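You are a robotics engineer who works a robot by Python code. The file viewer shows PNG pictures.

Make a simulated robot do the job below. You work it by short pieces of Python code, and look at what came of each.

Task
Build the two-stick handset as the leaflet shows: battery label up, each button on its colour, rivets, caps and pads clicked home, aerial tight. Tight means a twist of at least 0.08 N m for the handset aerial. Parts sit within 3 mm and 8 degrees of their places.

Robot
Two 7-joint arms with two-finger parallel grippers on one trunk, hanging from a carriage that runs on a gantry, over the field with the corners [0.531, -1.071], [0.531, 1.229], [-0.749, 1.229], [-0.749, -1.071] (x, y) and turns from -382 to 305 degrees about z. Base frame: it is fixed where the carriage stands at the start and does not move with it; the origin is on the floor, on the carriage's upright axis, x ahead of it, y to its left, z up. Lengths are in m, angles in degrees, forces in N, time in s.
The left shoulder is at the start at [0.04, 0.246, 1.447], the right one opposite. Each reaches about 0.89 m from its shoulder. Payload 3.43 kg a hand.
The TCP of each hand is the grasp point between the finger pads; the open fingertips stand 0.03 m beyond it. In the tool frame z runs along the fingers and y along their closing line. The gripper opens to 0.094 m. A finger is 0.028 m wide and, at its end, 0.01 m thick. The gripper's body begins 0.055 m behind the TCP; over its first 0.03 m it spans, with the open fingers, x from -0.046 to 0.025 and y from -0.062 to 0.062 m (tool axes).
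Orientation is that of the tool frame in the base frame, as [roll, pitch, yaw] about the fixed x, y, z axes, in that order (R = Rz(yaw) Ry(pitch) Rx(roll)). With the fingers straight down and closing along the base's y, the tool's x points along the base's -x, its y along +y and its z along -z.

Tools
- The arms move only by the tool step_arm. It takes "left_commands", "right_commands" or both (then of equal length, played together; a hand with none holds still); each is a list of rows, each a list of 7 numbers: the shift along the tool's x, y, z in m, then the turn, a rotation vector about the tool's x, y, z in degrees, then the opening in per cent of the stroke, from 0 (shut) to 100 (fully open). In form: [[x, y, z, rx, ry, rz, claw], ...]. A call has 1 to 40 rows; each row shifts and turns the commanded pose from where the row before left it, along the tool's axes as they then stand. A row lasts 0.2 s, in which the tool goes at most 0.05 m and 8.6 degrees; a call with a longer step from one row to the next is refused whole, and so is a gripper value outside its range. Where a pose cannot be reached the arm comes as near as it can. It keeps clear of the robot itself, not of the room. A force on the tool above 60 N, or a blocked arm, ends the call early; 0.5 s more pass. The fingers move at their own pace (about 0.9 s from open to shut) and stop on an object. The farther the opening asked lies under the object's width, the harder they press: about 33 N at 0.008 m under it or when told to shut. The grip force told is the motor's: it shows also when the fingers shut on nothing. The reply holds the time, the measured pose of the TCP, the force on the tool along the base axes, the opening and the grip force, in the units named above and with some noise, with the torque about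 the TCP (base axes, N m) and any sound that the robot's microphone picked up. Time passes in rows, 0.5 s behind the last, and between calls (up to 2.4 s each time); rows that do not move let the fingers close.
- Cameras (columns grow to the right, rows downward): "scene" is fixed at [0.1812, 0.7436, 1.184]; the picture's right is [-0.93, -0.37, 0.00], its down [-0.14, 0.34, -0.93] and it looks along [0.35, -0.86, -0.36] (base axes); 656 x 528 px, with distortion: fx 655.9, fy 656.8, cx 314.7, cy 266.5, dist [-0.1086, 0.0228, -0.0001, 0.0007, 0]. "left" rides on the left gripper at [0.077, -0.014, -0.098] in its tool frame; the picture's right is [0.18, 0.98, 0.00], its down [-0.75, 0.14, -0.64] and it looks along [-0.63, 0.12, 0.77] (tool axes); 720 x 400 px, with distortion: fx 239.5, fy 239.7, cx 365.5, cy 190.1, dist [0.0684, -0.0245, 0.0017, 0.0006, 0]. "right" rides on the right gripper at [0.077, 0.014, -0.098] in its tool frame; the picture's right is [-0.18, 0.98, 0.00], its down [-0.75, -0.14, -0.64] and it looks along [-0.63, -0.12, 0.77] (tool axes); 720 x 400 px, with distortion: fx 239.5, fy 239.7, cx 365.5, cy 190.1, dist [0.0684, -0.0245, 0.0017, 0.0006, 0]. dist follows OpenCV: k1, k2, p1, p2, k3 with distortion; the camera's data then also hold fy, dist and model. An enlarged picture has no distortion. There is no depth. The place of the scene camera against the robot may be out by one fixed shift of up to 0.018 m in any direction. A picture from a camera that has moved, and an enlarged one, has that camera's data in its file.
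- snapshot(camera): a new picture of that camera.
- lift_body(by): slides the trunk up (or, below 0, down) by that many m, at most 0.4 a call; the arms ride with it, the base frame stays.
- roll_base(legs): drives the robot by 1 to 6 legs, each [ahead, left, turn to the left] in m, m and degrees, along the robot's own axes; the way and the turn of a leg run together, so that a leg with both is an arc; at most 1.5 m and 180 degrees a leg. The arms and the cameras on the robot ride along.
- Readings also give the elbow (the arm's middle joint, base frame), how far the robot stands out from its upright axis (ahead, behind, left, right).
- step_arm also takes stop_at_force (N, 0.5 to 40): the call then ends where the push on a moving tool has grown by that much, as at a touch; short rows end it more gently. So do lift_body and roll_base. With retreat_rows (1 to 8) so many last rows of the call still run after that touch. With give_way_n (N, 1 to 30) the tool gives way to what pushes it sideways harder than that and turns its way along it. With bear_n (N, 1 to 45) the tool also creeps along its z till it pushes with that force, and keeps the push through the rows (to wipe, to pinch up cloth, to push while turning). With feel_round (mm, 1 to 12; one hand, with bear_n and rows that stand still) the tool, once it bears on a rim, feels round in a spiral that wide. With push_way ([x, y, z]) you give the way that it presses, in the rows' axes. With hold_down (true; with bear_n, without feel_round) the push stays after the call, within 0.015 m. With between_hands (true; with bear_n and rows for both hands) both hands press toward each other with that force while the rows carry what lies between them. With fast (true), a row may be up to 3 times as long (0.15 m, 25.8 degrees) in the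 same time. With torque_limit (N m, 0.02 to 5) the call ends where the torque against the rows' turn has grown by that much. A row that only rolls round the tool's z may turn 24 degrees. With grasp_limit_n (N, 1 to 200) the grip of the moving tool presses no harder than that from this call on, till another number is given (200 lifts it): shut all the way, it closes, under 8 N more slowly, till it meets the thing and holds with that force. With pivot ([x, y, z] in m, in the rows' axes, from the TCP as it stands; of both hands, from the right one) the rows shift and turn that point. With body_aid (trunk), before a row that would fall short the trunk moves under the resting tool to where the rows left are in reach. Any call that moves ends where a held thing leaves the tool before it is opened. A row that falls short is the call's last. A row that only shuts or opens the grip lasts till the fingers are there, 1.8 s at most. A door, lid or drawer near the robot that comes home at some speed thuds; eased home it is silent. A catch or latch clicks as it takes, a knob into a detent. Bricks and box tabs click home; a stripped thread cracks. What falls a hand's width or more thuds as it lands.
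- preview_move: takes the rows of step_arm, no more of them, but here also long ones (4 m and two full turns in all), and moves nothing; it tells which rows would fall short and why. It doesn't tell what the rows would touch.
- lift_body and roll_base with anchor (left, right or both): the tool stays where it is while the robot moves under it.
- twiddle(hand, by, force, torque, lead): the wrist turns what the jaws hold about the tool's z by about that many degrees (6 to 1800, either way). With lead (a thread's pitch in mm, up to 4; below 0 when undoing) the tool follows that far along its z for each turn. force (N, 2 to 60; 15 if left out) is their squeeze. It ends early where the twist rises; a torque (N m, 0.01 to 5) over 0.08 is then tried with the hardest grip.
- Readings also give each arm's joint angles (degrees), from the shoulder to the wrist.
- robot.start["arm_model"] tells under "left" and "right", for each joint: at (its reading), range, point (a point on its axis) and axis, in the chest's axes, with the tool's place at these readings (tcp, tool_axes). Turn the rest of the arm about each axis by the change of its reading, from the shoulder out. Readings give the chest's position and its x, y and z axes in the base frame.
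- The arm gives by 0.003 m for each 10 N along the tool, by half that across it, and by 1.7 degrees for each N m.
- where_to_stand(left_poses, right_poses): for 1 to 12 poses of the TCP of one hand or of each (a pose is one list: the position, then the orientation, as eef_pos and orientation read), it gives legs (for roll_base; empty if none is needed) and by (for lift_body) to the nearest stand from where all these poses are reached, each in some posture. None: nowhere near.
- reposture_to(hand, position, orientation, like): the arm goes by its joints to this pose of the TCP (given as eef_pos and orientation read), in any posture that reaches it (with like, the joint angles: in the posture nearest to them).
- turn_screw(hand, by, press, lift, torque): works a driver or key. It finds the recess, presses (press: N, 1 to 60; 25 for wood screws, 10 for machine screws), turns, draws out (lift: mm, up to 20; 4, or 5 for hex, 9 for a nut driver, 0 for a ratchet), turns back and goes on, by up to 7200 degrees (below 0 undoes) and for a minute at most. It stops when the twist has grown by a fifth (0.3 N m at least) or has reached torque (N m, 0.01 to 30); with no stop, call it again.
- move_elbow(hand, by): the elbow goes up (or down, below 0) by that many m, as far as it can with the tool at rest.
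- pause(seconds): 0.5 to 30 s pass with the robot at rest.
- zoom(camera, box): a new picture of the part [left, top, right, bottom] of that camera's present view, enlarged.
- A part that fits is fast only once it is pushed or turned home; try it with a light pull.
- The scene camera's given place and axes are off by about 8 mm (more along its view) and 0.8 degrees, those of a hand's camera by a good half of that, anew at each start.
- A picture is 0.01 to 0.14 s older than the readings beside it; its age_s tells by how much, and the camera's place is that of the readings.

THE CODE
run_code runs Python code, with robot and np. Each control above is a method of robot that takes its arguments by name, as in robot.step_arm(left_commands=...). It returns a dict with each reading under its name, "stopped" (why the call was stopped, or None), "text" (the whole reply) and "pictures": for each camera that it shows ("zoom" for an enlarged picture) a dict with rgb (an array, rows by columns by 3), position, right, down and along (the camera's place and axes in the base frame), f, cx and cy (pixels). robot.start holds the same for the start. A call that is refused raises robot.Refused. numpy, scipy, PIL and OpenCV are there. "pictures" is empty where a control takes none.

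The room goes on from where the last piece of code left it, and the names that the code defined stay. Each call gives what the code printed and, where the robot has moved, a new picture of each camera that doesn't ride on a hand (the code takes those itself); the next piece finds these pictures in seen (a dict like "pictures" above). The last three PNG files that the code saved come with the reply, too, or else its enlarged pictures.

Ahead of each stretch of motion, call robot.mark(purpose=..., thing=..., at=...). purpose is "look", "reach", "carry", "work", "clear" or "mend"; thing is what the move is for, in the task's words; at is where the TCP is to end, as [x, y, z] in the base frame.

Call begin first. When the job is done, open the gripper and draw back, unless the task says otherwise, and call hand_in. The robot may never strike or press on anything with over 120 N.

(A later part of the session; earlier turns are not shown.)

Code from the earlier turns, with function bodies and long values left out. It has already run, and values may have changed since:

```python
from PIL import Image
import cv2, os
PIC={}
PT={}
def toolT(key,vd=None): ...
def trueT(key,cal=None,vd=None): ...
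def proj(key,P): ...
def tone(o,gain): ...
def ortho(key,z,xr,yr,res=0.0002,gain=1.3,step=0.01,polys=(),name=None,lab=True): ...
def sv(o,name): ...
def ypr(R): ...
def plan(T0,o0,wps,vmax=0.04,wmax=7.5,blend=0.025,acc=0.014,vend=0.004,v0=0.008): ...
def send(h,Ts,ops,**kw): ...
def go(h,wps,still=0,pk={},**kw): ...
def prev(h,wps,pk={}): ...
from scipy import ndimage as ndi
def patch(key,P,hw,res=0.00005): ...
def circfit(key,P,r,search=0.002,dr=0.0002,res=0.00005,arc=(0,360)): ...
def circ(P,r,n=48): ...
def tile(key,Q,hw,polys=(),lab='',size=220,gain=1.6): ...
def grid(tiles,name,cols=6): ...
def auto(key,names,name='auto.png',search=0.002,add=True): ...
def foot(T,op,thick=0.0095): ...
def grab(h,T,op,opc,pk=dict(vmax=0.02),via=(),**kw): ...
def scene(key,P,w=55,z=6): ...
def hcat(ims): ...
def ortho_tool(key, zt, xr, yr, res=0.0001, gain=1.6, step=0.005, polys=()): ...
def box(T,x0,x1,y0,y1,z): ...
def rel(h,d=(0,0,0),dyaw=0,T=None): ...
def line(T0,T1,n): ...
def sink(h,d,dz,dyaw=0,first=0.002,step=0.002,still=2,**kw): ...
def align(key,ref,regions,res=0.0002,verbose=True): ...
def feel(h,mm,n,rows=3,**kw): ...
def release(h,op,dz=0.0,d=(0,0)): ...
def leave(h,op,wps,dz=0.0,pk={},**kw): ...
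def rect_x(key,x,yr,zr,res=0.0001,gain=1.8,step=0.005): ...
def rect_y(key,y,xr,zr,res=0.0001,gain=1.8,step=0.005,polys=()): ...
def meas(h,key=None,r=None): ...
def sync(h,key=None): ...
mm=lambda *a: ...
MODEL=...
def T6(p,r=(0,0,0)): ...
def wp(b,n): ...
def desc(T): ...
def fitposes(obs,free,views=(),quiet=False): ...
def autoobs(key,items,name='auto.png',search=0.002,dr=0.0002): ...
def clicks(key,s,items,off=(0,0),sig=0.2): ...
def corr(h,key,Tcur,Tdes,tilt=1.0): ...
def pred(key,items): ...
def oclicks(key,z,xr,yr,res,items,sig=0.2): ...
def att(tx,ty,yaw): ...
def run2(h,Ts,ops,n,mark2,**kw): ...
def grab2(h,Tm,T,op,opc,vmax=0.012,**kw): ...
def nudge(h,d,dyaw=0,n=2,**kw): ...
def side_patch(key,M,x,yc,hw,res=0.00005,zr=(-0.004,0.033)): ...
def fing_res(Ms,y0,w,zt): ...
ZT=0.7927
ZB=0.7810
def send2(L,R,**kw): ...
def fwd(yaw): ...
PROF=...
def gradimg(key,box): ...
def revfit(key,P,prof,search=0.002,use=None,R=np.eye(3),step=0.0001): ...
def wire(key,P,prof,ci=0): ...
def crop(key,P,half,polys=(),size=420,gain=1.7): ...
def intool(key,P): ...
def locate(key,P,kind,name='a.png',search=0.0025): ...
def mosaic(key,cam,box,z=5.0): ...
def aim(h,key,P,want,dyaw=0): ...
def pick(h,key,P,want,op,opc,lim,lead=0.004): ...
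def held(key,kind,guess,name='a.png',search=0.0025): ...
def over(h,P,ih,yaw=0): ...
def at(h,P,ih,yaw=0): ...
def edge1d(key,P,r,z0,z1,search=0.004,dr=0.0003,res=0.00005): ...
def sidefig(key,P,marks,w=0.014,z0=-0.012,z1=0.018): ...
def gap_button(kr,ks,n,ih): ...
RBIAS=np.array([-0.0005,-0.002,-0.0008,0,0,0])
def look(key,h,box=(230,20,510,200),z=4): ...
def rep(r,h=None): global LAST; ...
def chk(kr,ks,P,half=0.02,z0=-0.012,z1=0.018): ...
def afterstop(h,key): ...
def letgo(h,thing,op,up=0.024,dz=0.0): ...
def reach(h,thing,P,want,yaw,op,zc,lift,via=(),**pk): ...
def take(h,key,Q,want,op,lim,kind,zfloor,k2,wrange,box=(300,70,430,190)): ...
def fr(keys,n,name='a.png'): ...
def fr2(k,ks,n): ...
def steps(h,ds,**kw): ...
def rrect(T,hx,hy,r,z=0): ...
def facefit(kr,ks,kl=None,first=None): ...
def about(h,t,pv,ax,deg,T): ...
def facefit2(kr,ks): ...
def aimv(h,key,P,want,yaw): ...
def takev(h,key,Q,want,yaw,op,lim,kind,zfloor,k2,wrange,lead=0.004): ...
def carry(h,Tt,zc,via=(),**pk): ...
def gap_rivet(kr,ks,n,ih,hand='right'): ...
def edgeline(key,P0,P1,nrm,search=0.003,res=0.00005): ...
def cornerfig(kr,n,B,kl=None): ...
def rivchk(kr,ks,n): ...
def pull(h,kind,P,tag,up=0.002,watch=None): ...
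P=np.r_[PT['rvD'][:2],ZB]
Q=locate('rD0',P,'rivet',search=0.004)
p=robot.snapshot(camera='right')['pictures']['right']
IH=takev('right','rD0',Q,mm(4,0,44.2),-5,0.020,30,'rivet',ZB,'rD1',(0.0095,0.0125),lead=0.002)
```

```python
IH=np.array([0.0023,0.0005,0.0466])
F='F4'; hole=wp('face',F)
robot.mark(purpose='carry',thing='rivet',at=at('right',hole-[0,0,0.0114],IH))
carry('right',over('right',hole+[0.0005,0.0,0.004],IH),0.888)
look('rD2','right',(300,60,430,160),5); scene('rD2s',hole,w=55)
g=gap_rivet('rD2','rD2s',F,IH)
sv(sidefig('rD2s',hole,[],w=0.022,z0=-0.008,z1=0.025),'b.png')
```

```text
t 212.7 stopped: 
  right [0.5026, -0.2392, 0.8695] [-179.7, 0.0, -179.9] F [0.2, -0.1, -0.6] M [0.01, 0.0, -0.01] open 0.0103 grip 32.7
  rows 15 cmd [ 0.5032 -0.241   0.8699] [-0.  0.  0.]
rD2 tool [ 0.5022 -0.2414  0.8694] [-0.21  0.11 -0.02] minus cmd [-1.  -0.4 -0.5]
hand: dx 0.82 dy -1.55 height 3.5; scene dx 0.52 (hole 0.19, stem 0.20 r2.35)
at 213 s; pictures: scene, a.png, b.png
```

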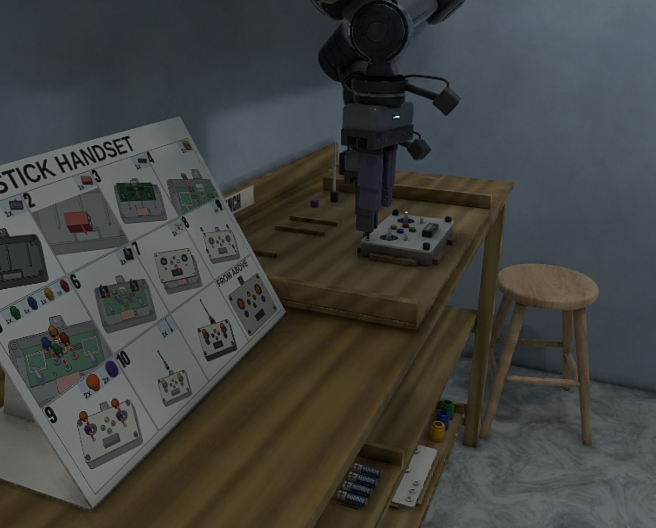

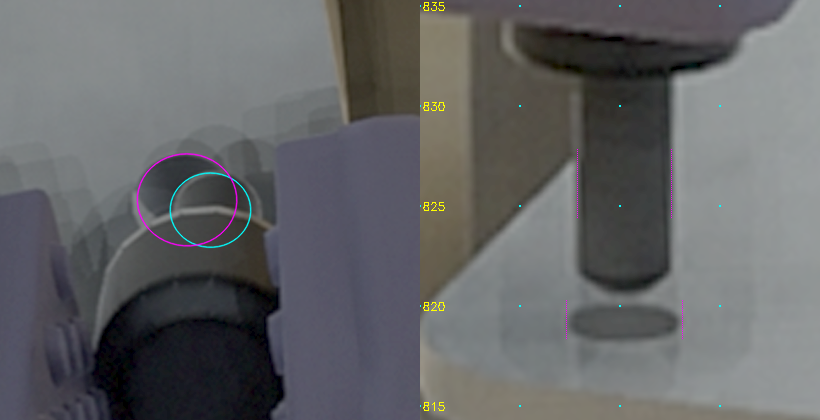

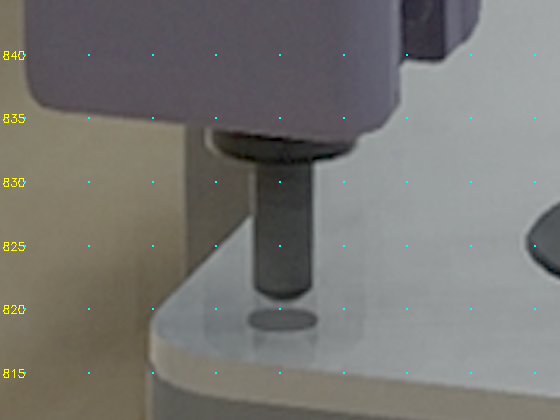

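```python
nudge('right',[0.0005,-0.0018,-0.0003])
look('rD3','right',(300,60,430,160),5); scene('rD3s',hole,w=55)
g=gap_rivet('rD3','rD3s',F,IH)
```

```text
t 213.4 stopped: 
  right [0.5036, -0.2419, 0.8684] [-179.7, 0.0, -179.9] F [-0.5, 0.0, 0.2] M [0.01, 0.02, 0.01] open 0.0103 grip 33.7
  rows 3 cmd [ 0.5037 -0.2428  0.8696] [-0.  0.  0.]
rD3 tool [ 0.5038 -0.2433  0.8694] [-0.18  0.06 -0.09] minus cmd [ 0.  -0.5 -0.2]
hand: dx 0.33 dy 0.24 height 3.5; scene dx -0.02 (hole 0.19, stem 0.25 r2.35)
at 213 s; pictures: scene, a.png
```

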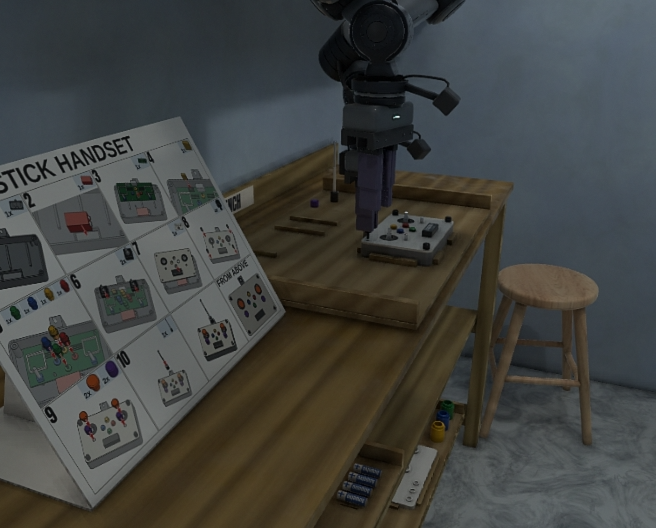

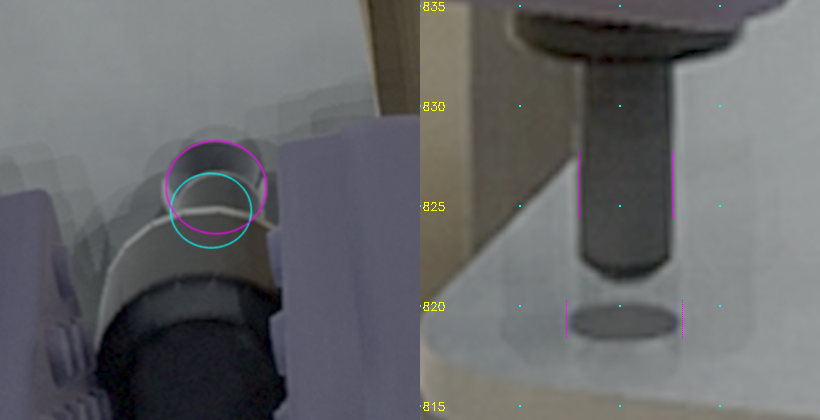

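```python
robot.mark(purpose='work',thing='rivet',at=at('right',hole-[0,0,0.0114],IH))
r=sink('right',(0.0,0.0),0.0165,first=0.0004,step=0.0018,stop_at_force=6)
rivchk('rD4','rD4s',F)
if 'snap' in str(r.get('heard')):
    afterstop('right','rD4'); sv(np.array(Image.open('a.png')),'b.png'); r=pull('right','rivet',hole,'rDp',up=0.002)
```

```text
t 216.1 stopped: stopped in row 11 (right hand): the force on the tool changed by as much as was asked; the
  right [0.5043, -0.2414, 0.8547] [-179.6, 0.0, -179.9] F [0.7, 0.1, 0.3] M [-0.08, 0.03, -0.01] open 0.0103 grip 32.6
  extra {'heard': 'snap'}
  rows 12 cmd [ 0.5037 -0.2428  0.8531] [-0.  0.  0.]
rD4 tool [ 0.5021 -0.2431  0.8555] [-0.18  0.1   0.03] minus cmd [-1.6 -0.3  2.4]
stem depth 10.5
t 217.1 stopped: 
  right [0.5029, -0.2422, 0.8561] [-179.6, 0.0, -179.9] F [-0.12, 0.08, -1.47] M [-0.05, -0.01, -0.02] open 0.0103 grip 33.1
  rows 5 cmd [ 0.5037 -0.2428  0.8582] [-0.  0.  0.]
at 217 s; pictures: scene, b.png, a.png
```

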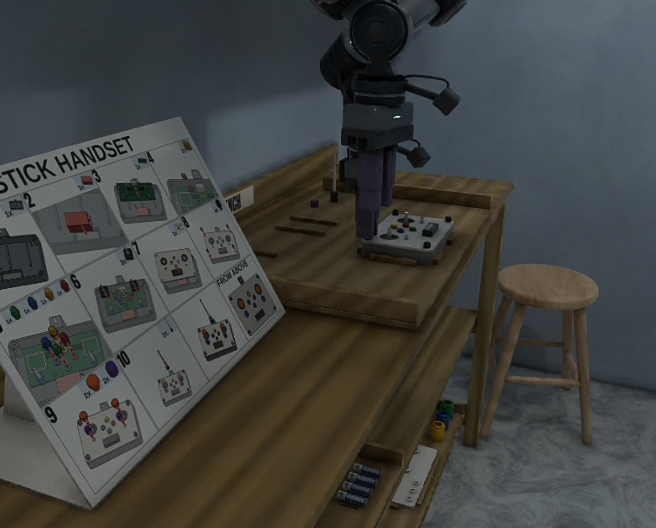

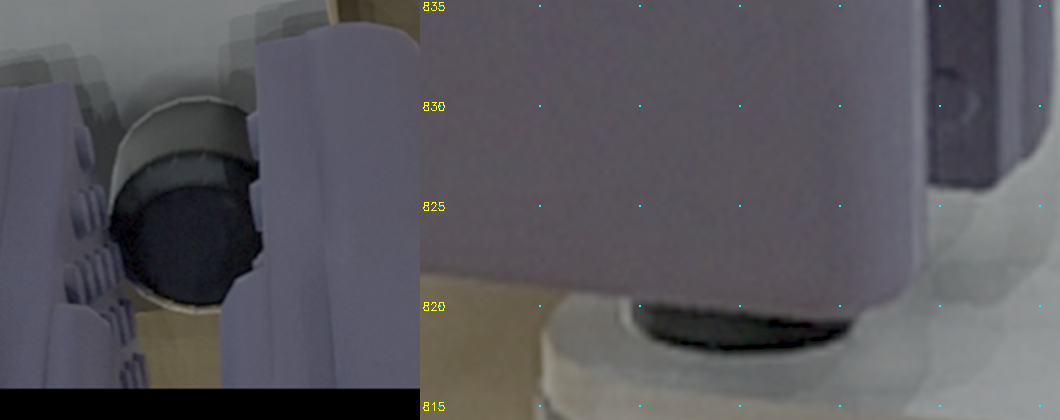

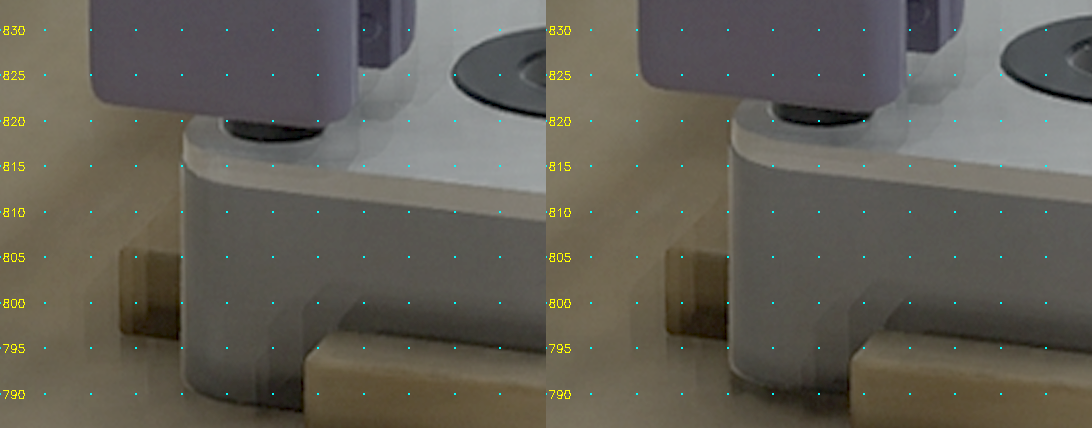

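```python
letgo('right','rivet',0.025,up=0.026,dz=-0.002)
look('T0','right',(60,0,430,200),4); look('T0l','left',(0,0,260,240),4); scene('T0s',[0.46,-0.3225,0.825],w=60)
sv(tone(PIC['T0']['rgb'],1.4),'a.png'); sv(tone(PIC['T0s']['rgb'],1.7),'b.png'); print(MODEL['face'])
```

```text
t 218.9 stopped: 
  right [0.5036, -0.2405, 0.8829] [-179.6, 0.0, -179.9] F [0.5, 0.4, 0.6] M [0.0, -0.01, 0.0] open 0.0252 grip 0.1
  rows 5 cmd [ 0.5037 -0.2428  0.8842] [-0.  0.  0.]
T0 tool [ 0.5034 -0.2436  0.8831] [-0.25  0.   -0.02] minus cmd [-0.3 -0.7 -1.1]
T0l tool [ 0.4282 -0.0524  0.9661] [  0.14  -0.   -14.47] minus cmd [-1.8 -2.4  1.1]
{'F1': array([ 0.05, -0.08,  0.  ]), 'F2': array([-0.05, -0.08,  0.  ]), 'F3': array([-0.05,  0.08,  0.  ]), 'F4': array([0.05, 0.08, 0.  ]), 'fTL': array([-0.008,  0.052,  0.   ]), 'fTR': array([-0.008, -0.052,  0.   ]), 'fG': array([-0.005,  0.   ,  0.   ]), 'fB': array([0.012, 0.017, 0.   ]), 'fR': array([ 0.012, -0.017,  0.   ]), 'fY': array([0.029, 0.   , 0.   ]), 'fSL': array([0.022, 0.052, 0.   ]), 'fSR': array([ 0.022, -0.052,  0.   ]), 'hd': array([-0.036,  0.   ,  0.   ])}
at 219 s; pictures: scene, a.png, b.png
```

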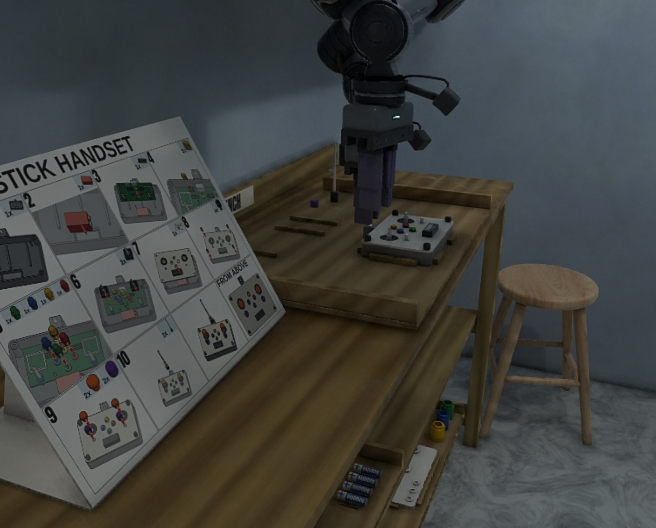

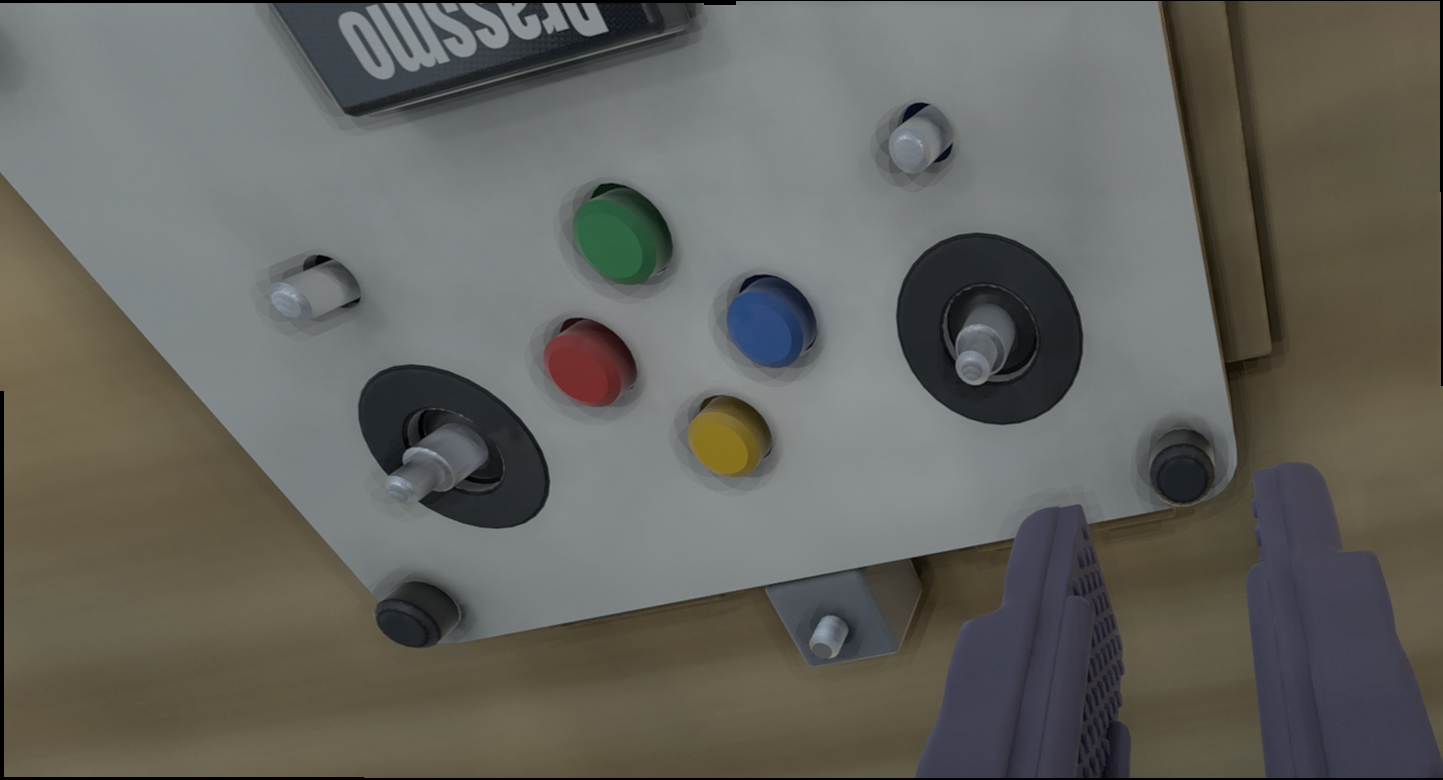

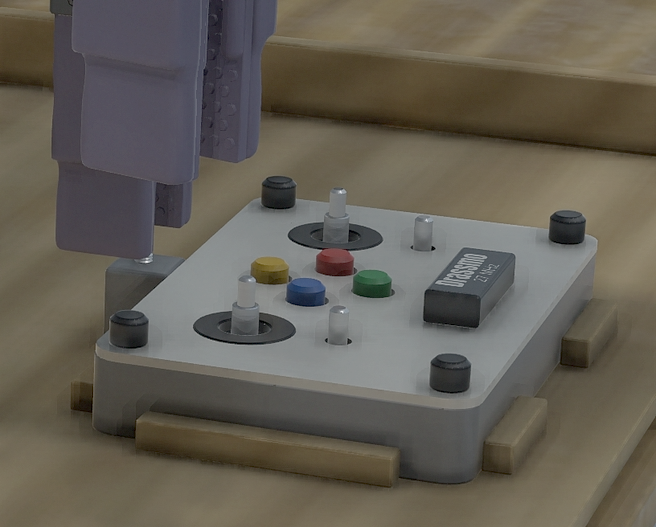

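```python
PROF['toggle']=[(0.003,0.0),(0.003,0.0093),(0.0018,0.0105)]
PROF['pin']=[(0.0041,0.0),(0.0041,0.0062),(0.0027,0.0148),(0.0015,0.016)]
ims=[]
for key in ('T0','T0l'):
    row=[]
    for n,kind in (('fTL','toggle'),('fSL','pin'),('fTR','toggle'),('fSR','pin')):
        P=wp('face',n); S=wp('face',n.replace('T','S'))
        Rg=revfit(key,S+[0,0,0.0004],[(0.0159,0),(0.0159,0)],0.003)
        Qq=revfit(key,P,PROF[kind],0.003)
        print(key,n,'ring',((Rg-S)*1e3).round(2)[:2],'part',((Qq-P)*1e3).round(2)[:2],'rel',((Qq-P-Rg+S)*1e3).round(2)[:2])
        row.append(crop(key,P+[0,0,0.006],0.018,wire(key,Qq,PROF[kind])+[(proj(key,circ(Rg,0.0159)),1)],size=330))
    ims.append(np.hstack(row))
sv(np.vstack(ims),'a.png')
row=[]
for n,r_,z0,z1 in (('fTL',0.003,0.003,0.008),('fSL',0.0027,0.009,0.014),('fTR',0.003,0.003,0.008),('fSR',0.0027,0.009,0.014)):
    P=wp('face',n); S=wp('face',n.replace('T','S')); c,rr,e=edge1d('T0s',P,r_,z0,z1,0.003,dr=0.0003)
    Rg=revfit('T0s',S+[0,0,0.0004],[(0.0159,0),(0.0159,0)],0.003)
    print(n,round(c*1e3,2),round(rr*1e3,2),e.round(3),'ring',round((Rg-S)@e*1e3,2))
    row.append(sidefig('T0s',P,[(c,rr,z0,z1)],w=0.009,z0=-0.005,z1=0.02))
sv(hcat(row),'b.png')
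```

```text
T0 fTL ring [-0.5 -0.7] part [ 0.  -1.6] rel [ 0.5 -0.9]
T0 fSL ring [-0.5 -0.7] part [ 0.  -1.4] rel [ 0.5 -0.7]
T0 fTR ring [ 0.3 -0.5] part [ 0.8 -1.8] rel [ 0.5 -1.3]
T0 fSR ring [ 0.3 -0.5] part [ 0.8 -2.2] rel [ 0.5 -1.7]
T0l fTL ring [-0.1 -1.5] part [ 0.4 -2.7] rel [ 0.5 -1.2]
T0l fSL ring [-0.1 -1.5] part [ 0.5 -3. ] rel [ 0.6 -1.5]
T0l fTR ring [ 0.8 -2.3] part [-0.2 -1.4] rel [-1.   0.9]
T0l fSR ring [ 0.8 -2.3] part [-0.3 -2.5] rel [-1.1 -0.2]
fTL 0.4 3.0 [-0.967 -0.256  0.   ] ring 0.58
fSL 0.6 2.7 [-0.959 -0.282  0.   ] ring 0.54
fTR -0.3 3.0 [-0.972 -0.233  0.   ] ring -0.14
fSR -0.05 2.75 [-0.966 -0.258  0.   ] ring -0.16
at 219 s; pictures: a.png, b.png
```

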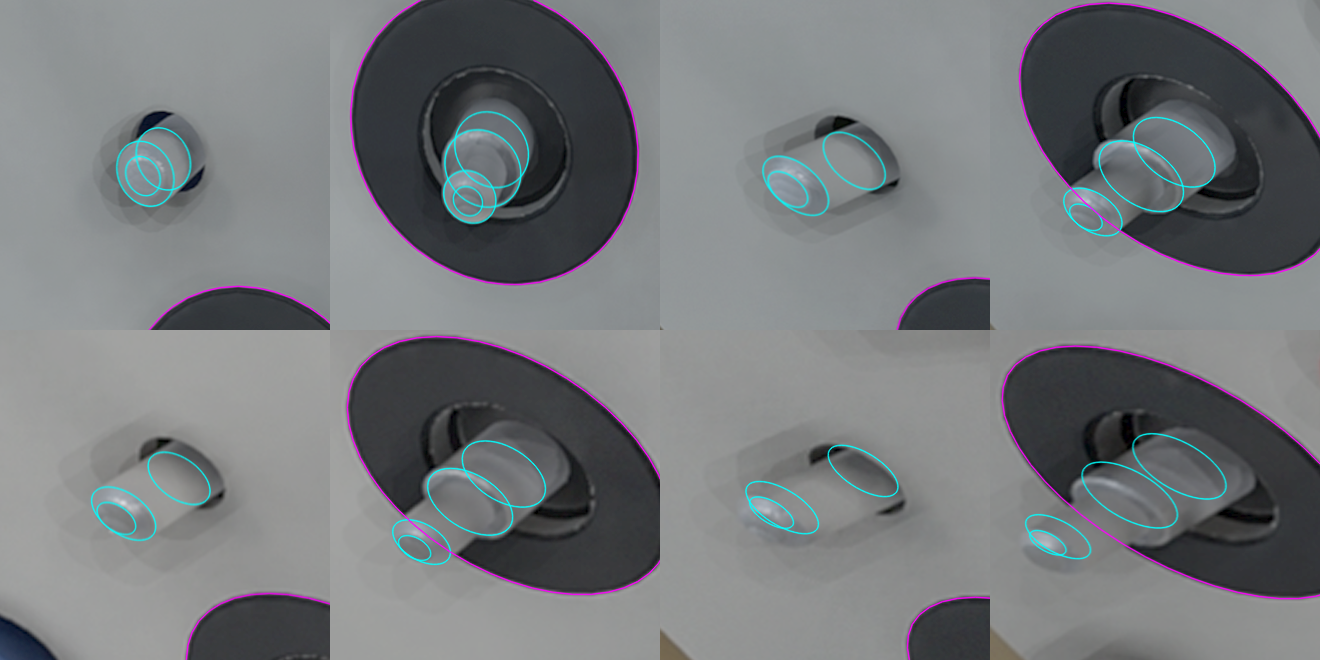

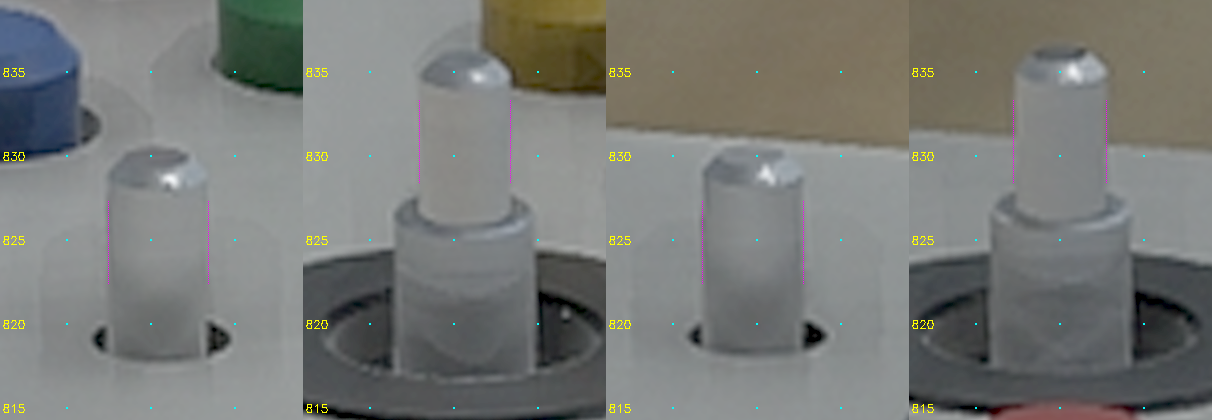

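```python
P=np.r_[PT['capA'][:2],ZT]
reach('right','cap',P,mm(4,0,37.0),25,0.026,0.888,0.017)
look('cA0','right',(300,60,430,160),5)
Q=locate('cA0',P,'cap',search=0.004)
print(LAST['right_joint angles'])
scene('cA0s',P+[0,0,0.07],w=80); sv(tone(PIC['cA0s']['rgb'],1.6),'b.png')
```

```text
t 221.6 stopped: 
  right [0.7014, -0.4721, 0.8458] [-179.9, -0.3, -155.0] F [0.6, -0.8, 0.0] M [0.04, 0.0, 0.01] open 0.0252 grip 0.1
  rows 12 cmd [ 0.7013 -0.4739  0.8467] [-0.  0. 25.]
cA0 tool [ 0.7003 -0.4737  0.8458] [-0.2   0.36 24.97] minus cmd [-1.   0.2 -0.9]
found [ 0.6985 -0.4786  0.7927] shift [ 0.5 -1.   0. ] in tool [ 3.28 -3.63 53.08]
[57.9, 25.3, -97.4, 52.8, -55.9, -10.4, 91.0]
at 222 s; pictures: scene, a.png, b.png
```

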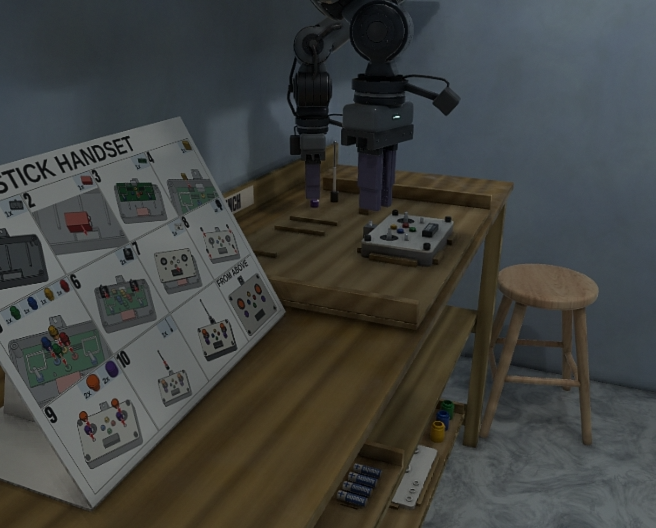

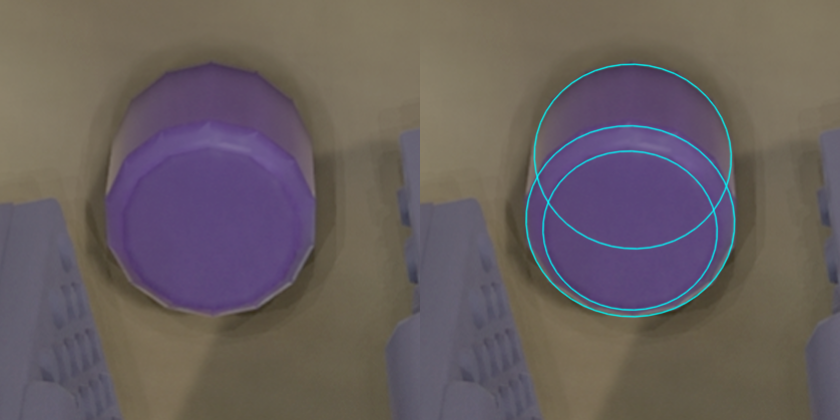

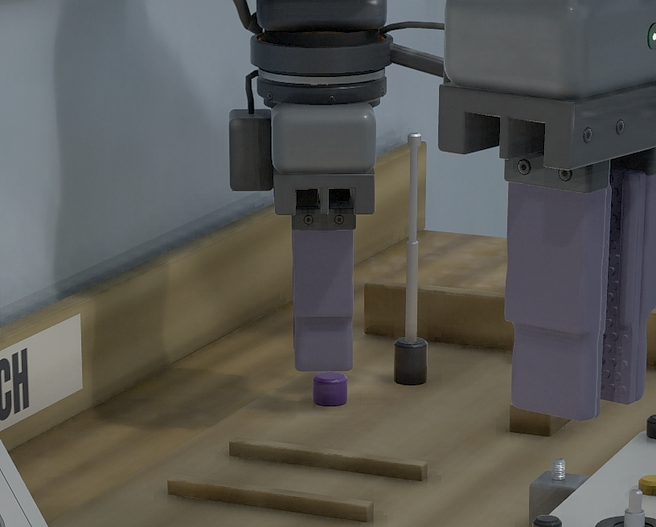

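```python
IH=takev('right','cA0',Q,mm(4,0,36.5),25,0.026,30,'cap',ZT,'cA1',(0.0145,0.0185),lead=0.003)
print(IH)
scene('cA1s',Q,w=55); sv(sidefig('cA1s',Q,[],w=0.024,z0=-0.008,z1=0.030),'a.png')
```

```text
move [  1.85  -3.17 -16.56]
t 223.4 stopped: 
  right [0.7025, -0.4753, 0.8299] [-179.8, -0.3, -155.0] F [0.14, -0.01, -0.11] M [0.02, 0.02, -0.03] open 0.0168 grip 33.2
  rows 6 cmd [ 0.7032 -0.4771  0.8301] [-0.  0. 25.]
cA1 tool [ 0.7021 -0.4759  0.8287] [-0.14  0.27 24.92] minus cmd [-1.1  1.2 -1.4]
found [ 0.6986 -0.4776  0.792 ] shift [0.3 0.1 0. ] in tool [ 3.69 -0.04 36.68]
[ 0.0037 -0.      0.0367]
at 223 s; pictures: scene, h.png, a.png
```

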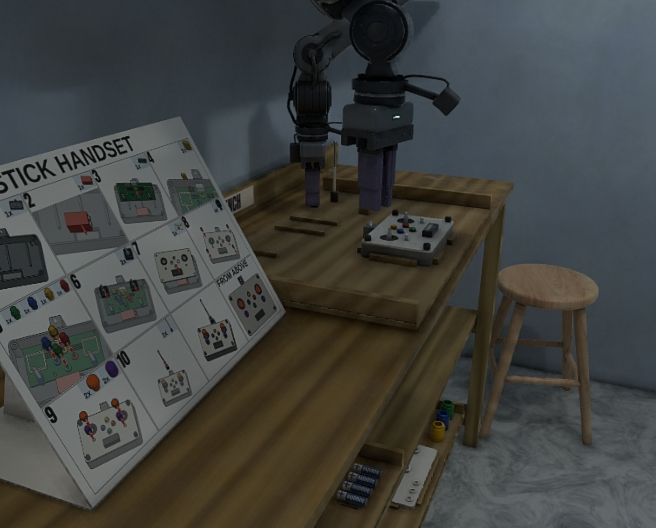

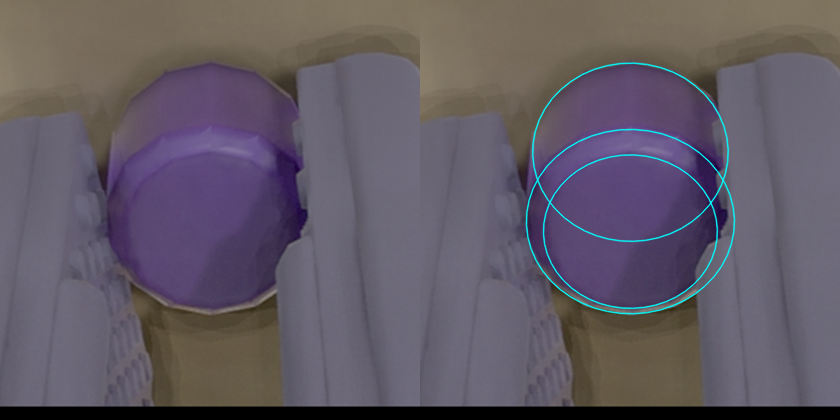

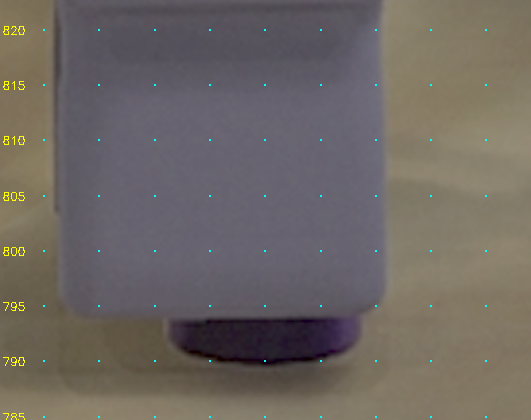

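```python
def gap_top(kr,ks,n,ih,kind):
    T=toolT(kr); H=wp('face',n)
    if kind=='cap': ztop=0.0106; rp=0.003; za,zb=0.003,0.008; Qh=revfit(kr,H,[(0.0040,0.0),(0,0),(0,0)],0.003,use=[0]); rr=0.004; rb=0.0088
    else: ztop=0.0165; rp=0.0027; za,zb=0.009,0.014; Qh=revfit(kr,H+[0,0,0.0007],[(0.0159,0.0),(0,0),(0,0)],0.003,use=[0]); rr=0.0159; rb=0.007
    B=T[:3,:3]@ih+T[:3,3]; B=revfit(kr,B,PROF[kind],0.0008); h_=B[2]-H[2]; d=Qh-B
    c0,r0,e=edge1d(ks,H,rp,za,zb,0.003,dr=0.0002)
    S=revfit(ks,np.r_[H[:2],B[2]],[(rb,0.0),(0,0),(0,0)],0.004,use=[0]); c1=(S-H)@e
    c2,r2,_=edge1d(ks,H,rb,h_+0.0001,h_+(0.0012 if kind=='cap' else 0.004),0.004,dr=0.0003)
    dx=((c0-c1)-d[1]*e[1])/e[0]; dx2=((c0-c2)-d[1]*e[1])/e[0]
    print(f'hand: dx {d[0]*1e3:.2f} dy {d[1]*1e3:.2f} height {(h_-ztop)*1e3:.1f}; scene dx {dx*1e3:.2f} / {dx2*1e3:.2f} (pin {c0*1e3:.2f}, part {c1*1e3:.2f} / {c2*1e3:.2f} r{r2*1e3:.2f})')
    sv(hcat([crop(kr,B,0.018,wire(kr,B,PROF[kind])[:1]+[(proj(kr,circ(Qh,rr)),1)],size=520),sidefig(ks,H,[(c0,r0,za,zb),(c2,r2,h_-0.001,h_+0.002)],w=0.014,z0=ztop-0.013,z1=ztop+0.012)]),'a.png')
    return np.array([dx,d[1],h_-ztop])
F='fTL'; hole=wp('face',F)
robot.mark(purpose='carry',thing='cap',at=at('right',hole+[0,0,0.002],IH))
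carry('right',over('right',hole+[0.0005,-0.0015,0.0106+0.0045],IH),0.886)
look('cA2','right',(300,50,430,160),5); scene('cA2s',hole+[0,0,0.01],w=55)
g=gap_top('cA2','cA2s',F,IH,'cap')
```

```text
t 226.7 stopped: 
  right [0.4471, -0.2697, 0.8703] [-179.5, -0.3, 179.9] F [1.2, -0.4, -0.6] M [0.02, 0.02, 0.02] open 0.0168 grip 33.2
  rows 14 cmd [ 0.4466 -0.27    0.8711] [-0.  0.  0.]
cA2 tool [ 0.4471 -0.2699  0.8701] [-0.43  0.26  0.03] minus cmd [ 0.4  0.1 -1. ]
hand: dx -0.58 dy 1.22 height 3.5; scene dx -0.59 / -0.32 (pin 0.35, part 0.09 / 0.35 r9.10)
at 227 s; pictures: scene, a.png
```

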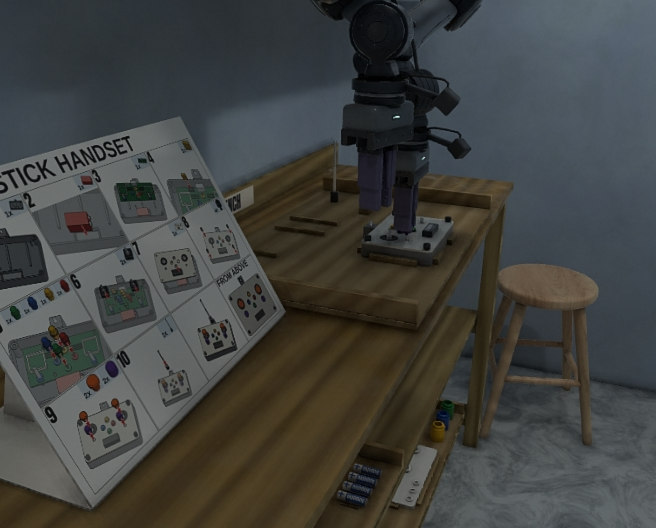

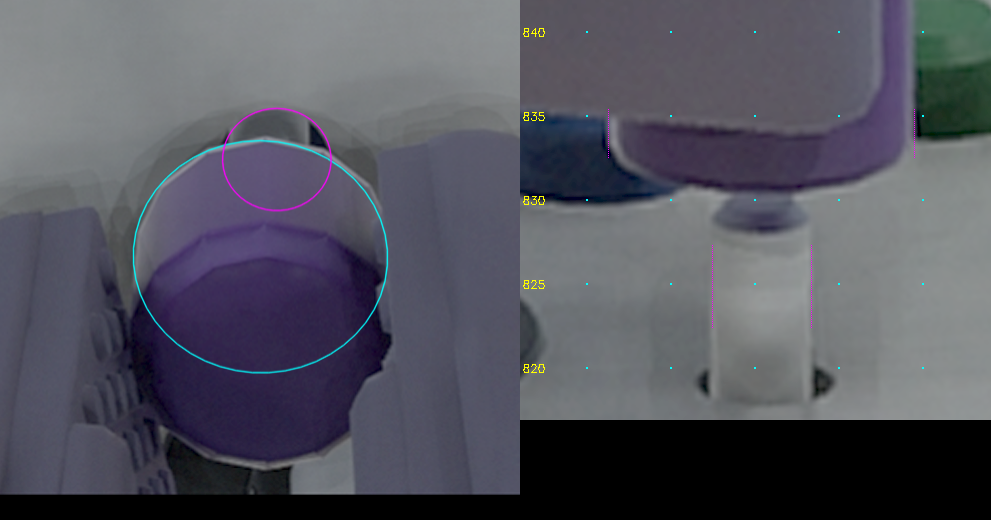

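```python
def topchk(kr,ks,n,ztop):
    H=wp('face',n); look(kr,'right',(300,50,430,160),5); scene(ks,H+[0,0,0.01],w=55)
    z=toolT(kr)[2,3]*0.6+0.4*(meas('right')[2,3]+RBIAS[2]); print('underside over face',round((z-IH[2]-H[2])*1e3,1),'depth on pin',round((H[2]+ztop-(z-IH[2]))*1e3,1))
    sv(hcat([crop(kr,H+[0,0,0.008],0.018),sidefig(ks,H,[],w=0.018,z0=-0.007,z1=0.022)]),'b.png')
robot.mark(purpose='work',thing='cap',at=at('right',hole+[0,0,0.002],IH))
r=sink('right',(-0.0003,0.0008),0.0150,first=0.0004,step=0.0016,stop_at_force=6)
topchk('cA4','cA4s',F,0.0106)
if r.get('heard'):
    afterstop('right','cA4'); r=pull('right','cap',hole,'cAp',up=0.002,watch=hole+[0,0,0.008])
```

```text
t 228.4 stopped: stopped in row 6 (right hand): the force on the tool changed by as much as was asked; the 
  right [0.4463, -0.2673, 0.8655] [-179.6, -0.3, 179.9] F [0.8, -0.2, 0.6] M [0.04, 0.0, 0.0] open 0.0168 grip 33.1
  rows 13 cmd [ 0.4463 -0.2692  0.8561] [-0.  0.  0.]
cA4 tool [ 0.445  -0.2686  0.8665] [-0.54  0.27 -0.12] minus cmd [-1.3  0.6 10.4]
underside over face 10.3 depth on pin 0.3
at 228 s; pictures: scene, b.png
```

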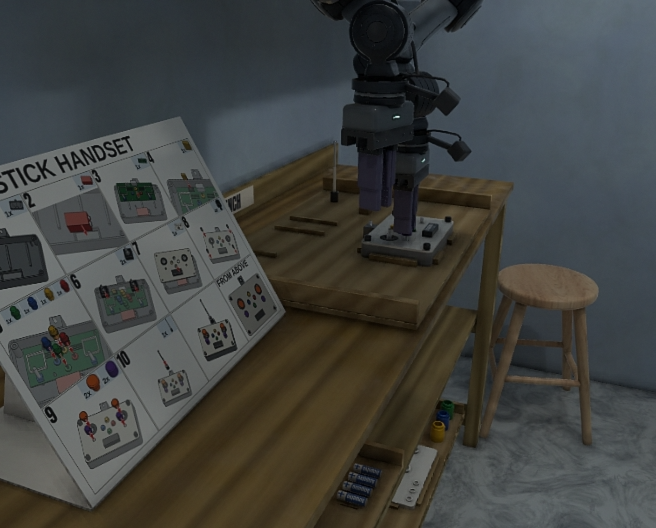

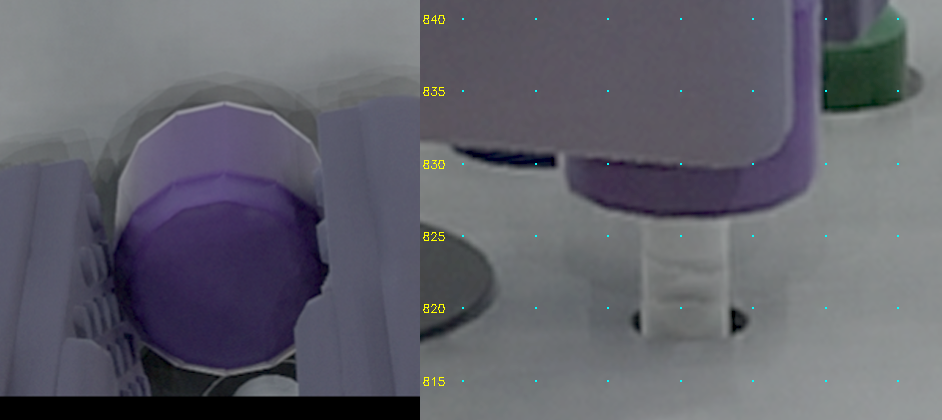

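```python
look('cA5','right',(160,0,480,200),4)
def edgey(key,x0,x1,y,z,hw=0.003):
    xs=np.arange(x0,x1,0.0003); ys=np.arange(y-hw,y+hw,0.00005); X,Y=np.meshgrid(xs,ys)
    uv=proj(key,np.c_[X.ravel(),Y.ravel(),np.full(X.size,z)]).astype(np.float32).reshape(*X.shape,2)
    im=cv2.remap(PIC[key]['rgb'].astype(np.float32),uv[...,0],uv[...,1],cv2.INTER_CUBIC).mean(1)
    g=np.linalg.norm(np.gradient(ndi.gaussian_filter1d(im,2,axis=0),axis=0),axis=1); return ys[g.argmax()]
for key in ('T0','cA5'):
    T=toolT(key); print(key,'edge',[round(edgey(key,a,a+0.008,-0.2335,0.8193,0.004),5) for a in (0.425,0.435,0.445)])
    for n in ('fG','fB','fR'):
        P=wp('face',n)+[0,0,0.0047-0.0207]; Qq=revfit(key,P,PROF['button'],0.003,use=[3,4]); print('  ',n,((Qq-P)*1e3).round(2)[:2])
    P=wp('face','fSR')+[0,0,0.0004]; Qq=revfit(key,P,[(0.0159,0),(0.0159,0)],0.003); print('  ringR',((Qq-P)*1e3).round(2)[:2])
    P=wp('face','fTL'); 
    if key=='T0': Qq=revfit(key,P,[(0.004,0),(0.004,0)],0.003); print('  hole',((Qq-P)*1e3).round(2)[:2])
    else:
        B=T[:3,:3]@IH+T[:3,3]; B=revfit(key,B,PROF['cap'],0.001); print('  cap',((B-P)*1e3).round(2))
sv(tone(PIC['cA5']['rgb'],1.4),'a.png')
c0,r0,e=edge1d('cA4s',hole,0.003,0.001,0.006,0.003,dr=0.0002); c2,r2,_=edge1d('cA4s',hole,0.0088,0.0098,0.011,0.003,dr=0.0004); print(c0,c2,r2)
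sv(np.vstack([ortho(k,0.8193,(0.415,0.48),(-0.345,-0.225),res=0.00012,step=0.005) for k in ('T0','cA5')]),'b.png')
```

```text
cA5 tool [ 0.445  -0.2686  0.8665] [-0.54  0.27 -0.12] minus cmd [-1.3  0.6 10.4]
T0 edge [np.float64(-0.23675), np.float64(-0.23335), np.float64(-0.2333)]
   fG [ 0.8 -1.9]
   fB [ 0.8 -1.8]
   fR [ 1. -2.]
  ringR [ 0.3 -0.5]
  hole [-0.4 -0.7]
cA5 edge [np.float64(-0.2322), np.float64(-0.23215), np.float64(-0.2321)]
   fG [-0.1 -0.6]
   fB [-2.  -1.4]
   fR [ 0.2 -0.7]
  ringR [-1.   0.4]
  cap [-1.78  1.14 10.52]
0.00029999999999997997 0.0005499999999999785 0.00855
at 228 s; pictures: a.png, b.png
```

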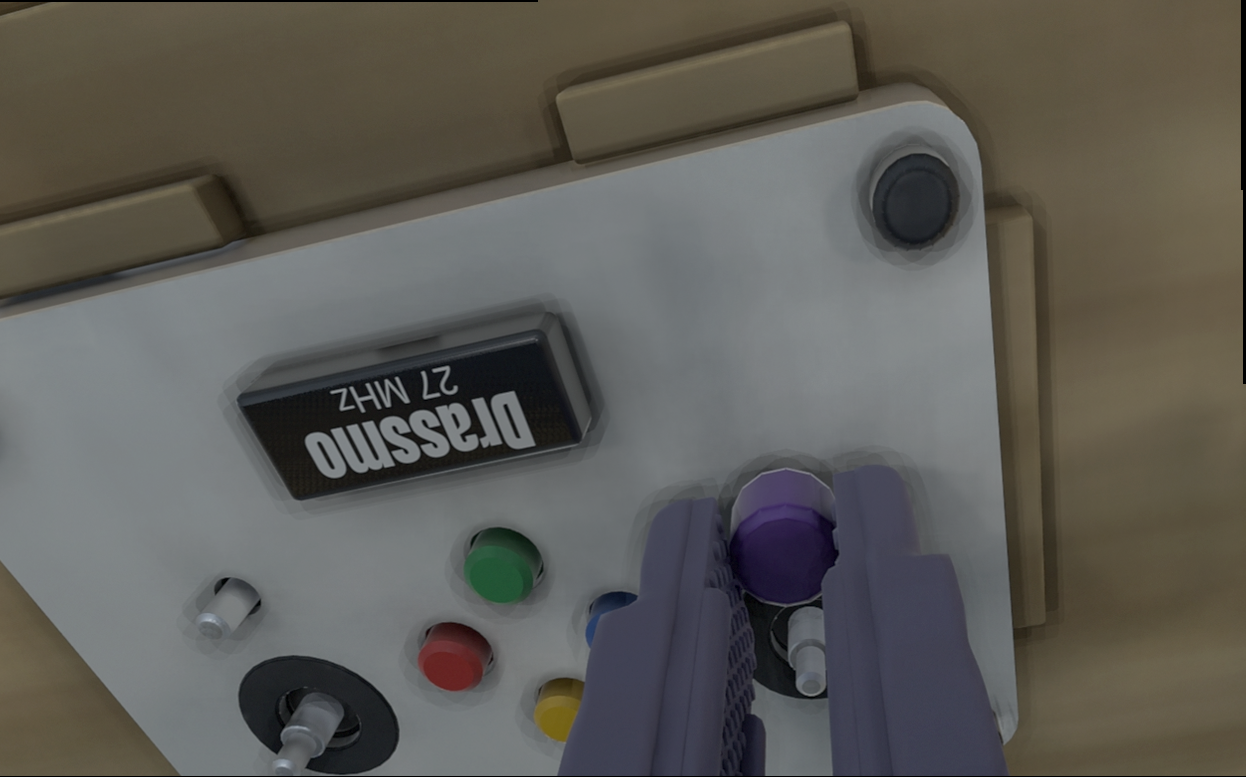

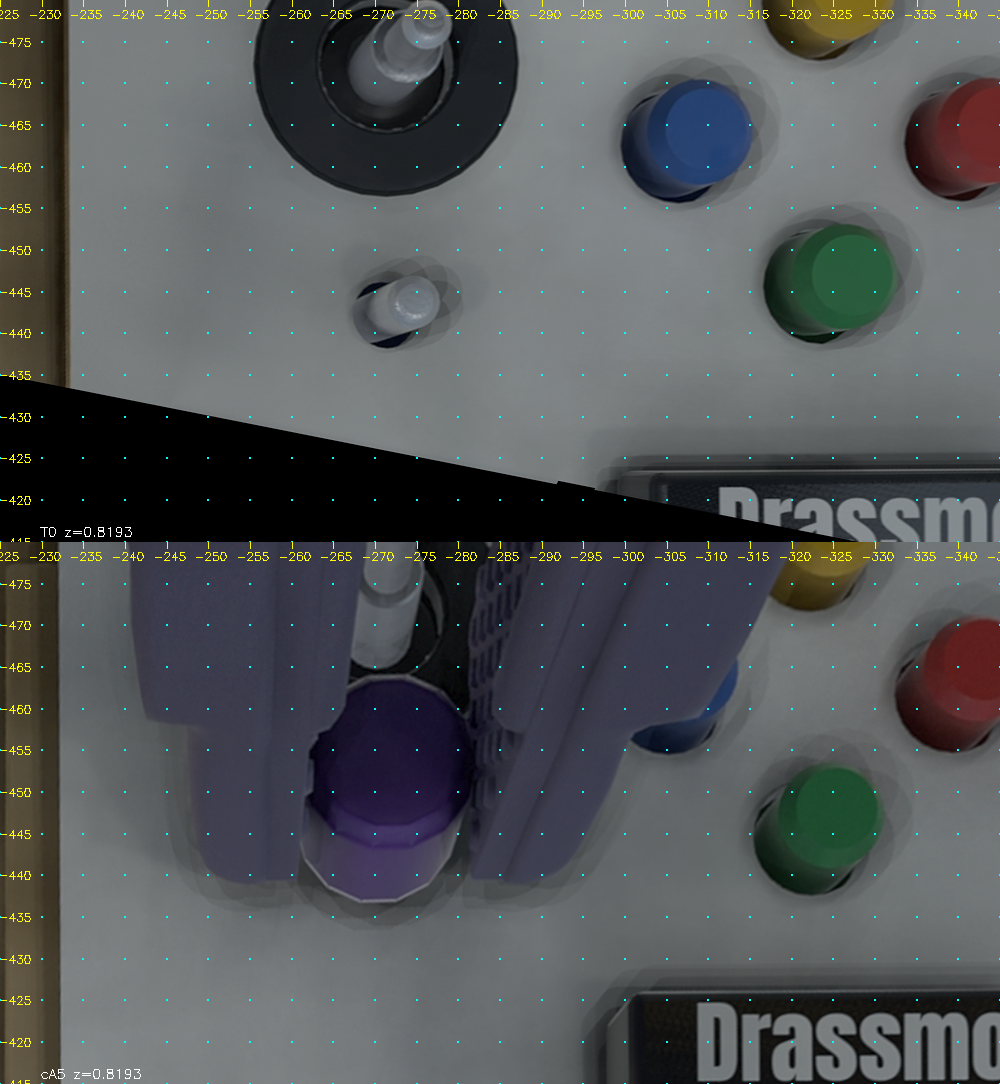

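```python
afterstop('right','cA4')
r=steps('right',[(0.2,-0.4,0),(0.2,-0.35,0),(0.15,-0.3,0),(0,0,0),(0,0,0),(0,0,0),(0,0,0)],bear_n=3)
topchk('cA6','cA6s',F,0.0106)
```

```text
t 230.2 stopped: 
  right [0.4464, -0.2693, 0.8616] [-179.5, -0.3, -180.0] F [-0.03, 0.01, -0.06] M [0.04, 0.01, -0.02] open 0.0168 grip 33.3
  rows 7 cmd [ 0.4469 -0.2702  0.8671] [-0.  0.  0.]
cA6 tool [ 0.4461 -0.2708  0.8625] [-0.45  0.35 -0.02] minus cmd [-0.8 -0.6 -4.5]
underside over face 6.4 depth on pin 4.2
at 230 s; pictures: scene, b.png
```

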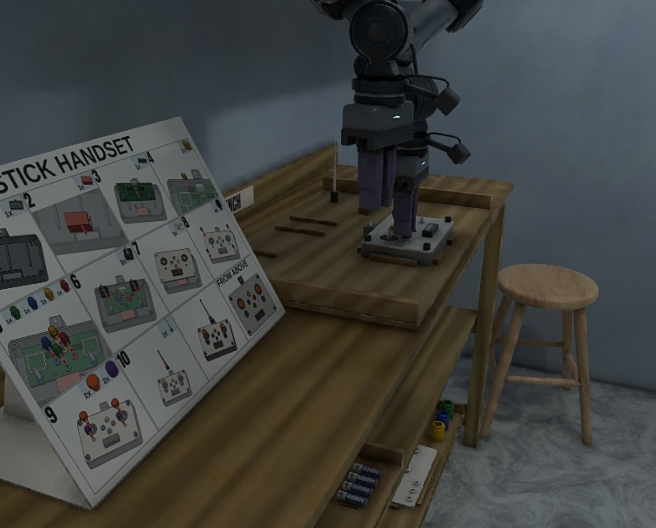

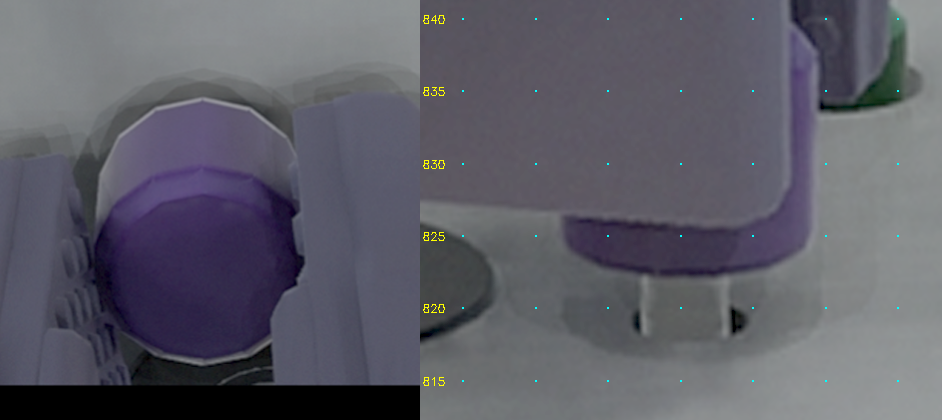

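```python
afterstop('right','cA6')
r=sink('right',(0,0),0.0085,first=0.0012,step=0.0015,stop_at_force=7)
topchk('cA7','cA7s',F,0.0106)
if r.get('heard'):
    afterstop('right','cA7'); r=pull('right','cap',hole,'cAp',up=0.002,watch=hole+[0,0,0.008])
```

```text
t 232.0 stopped: stopped in row 7 (right hand): the force on the tool changed by as much as was asked; the 
  right [0.448, -0.2686, 0.857] [-179.6, -0.2, 179.9] F [0.5, -0.4, 1.3] M [0.02, 0.01, 0.02] open 0.0168 grip 33.5
  rows 8 cmd [ 0.4469 -0.2702  0.8547] [-0.  0.  0.]
cA7 tool [ 0.4467 -0.2705  0.8581] [-0.33  0.29 -0.07] minus cmd [-0.2 -0.3  3.4]
underside over face 1.9 depth on pin 8.7
at 232 s; pictures: scene, b.png
```

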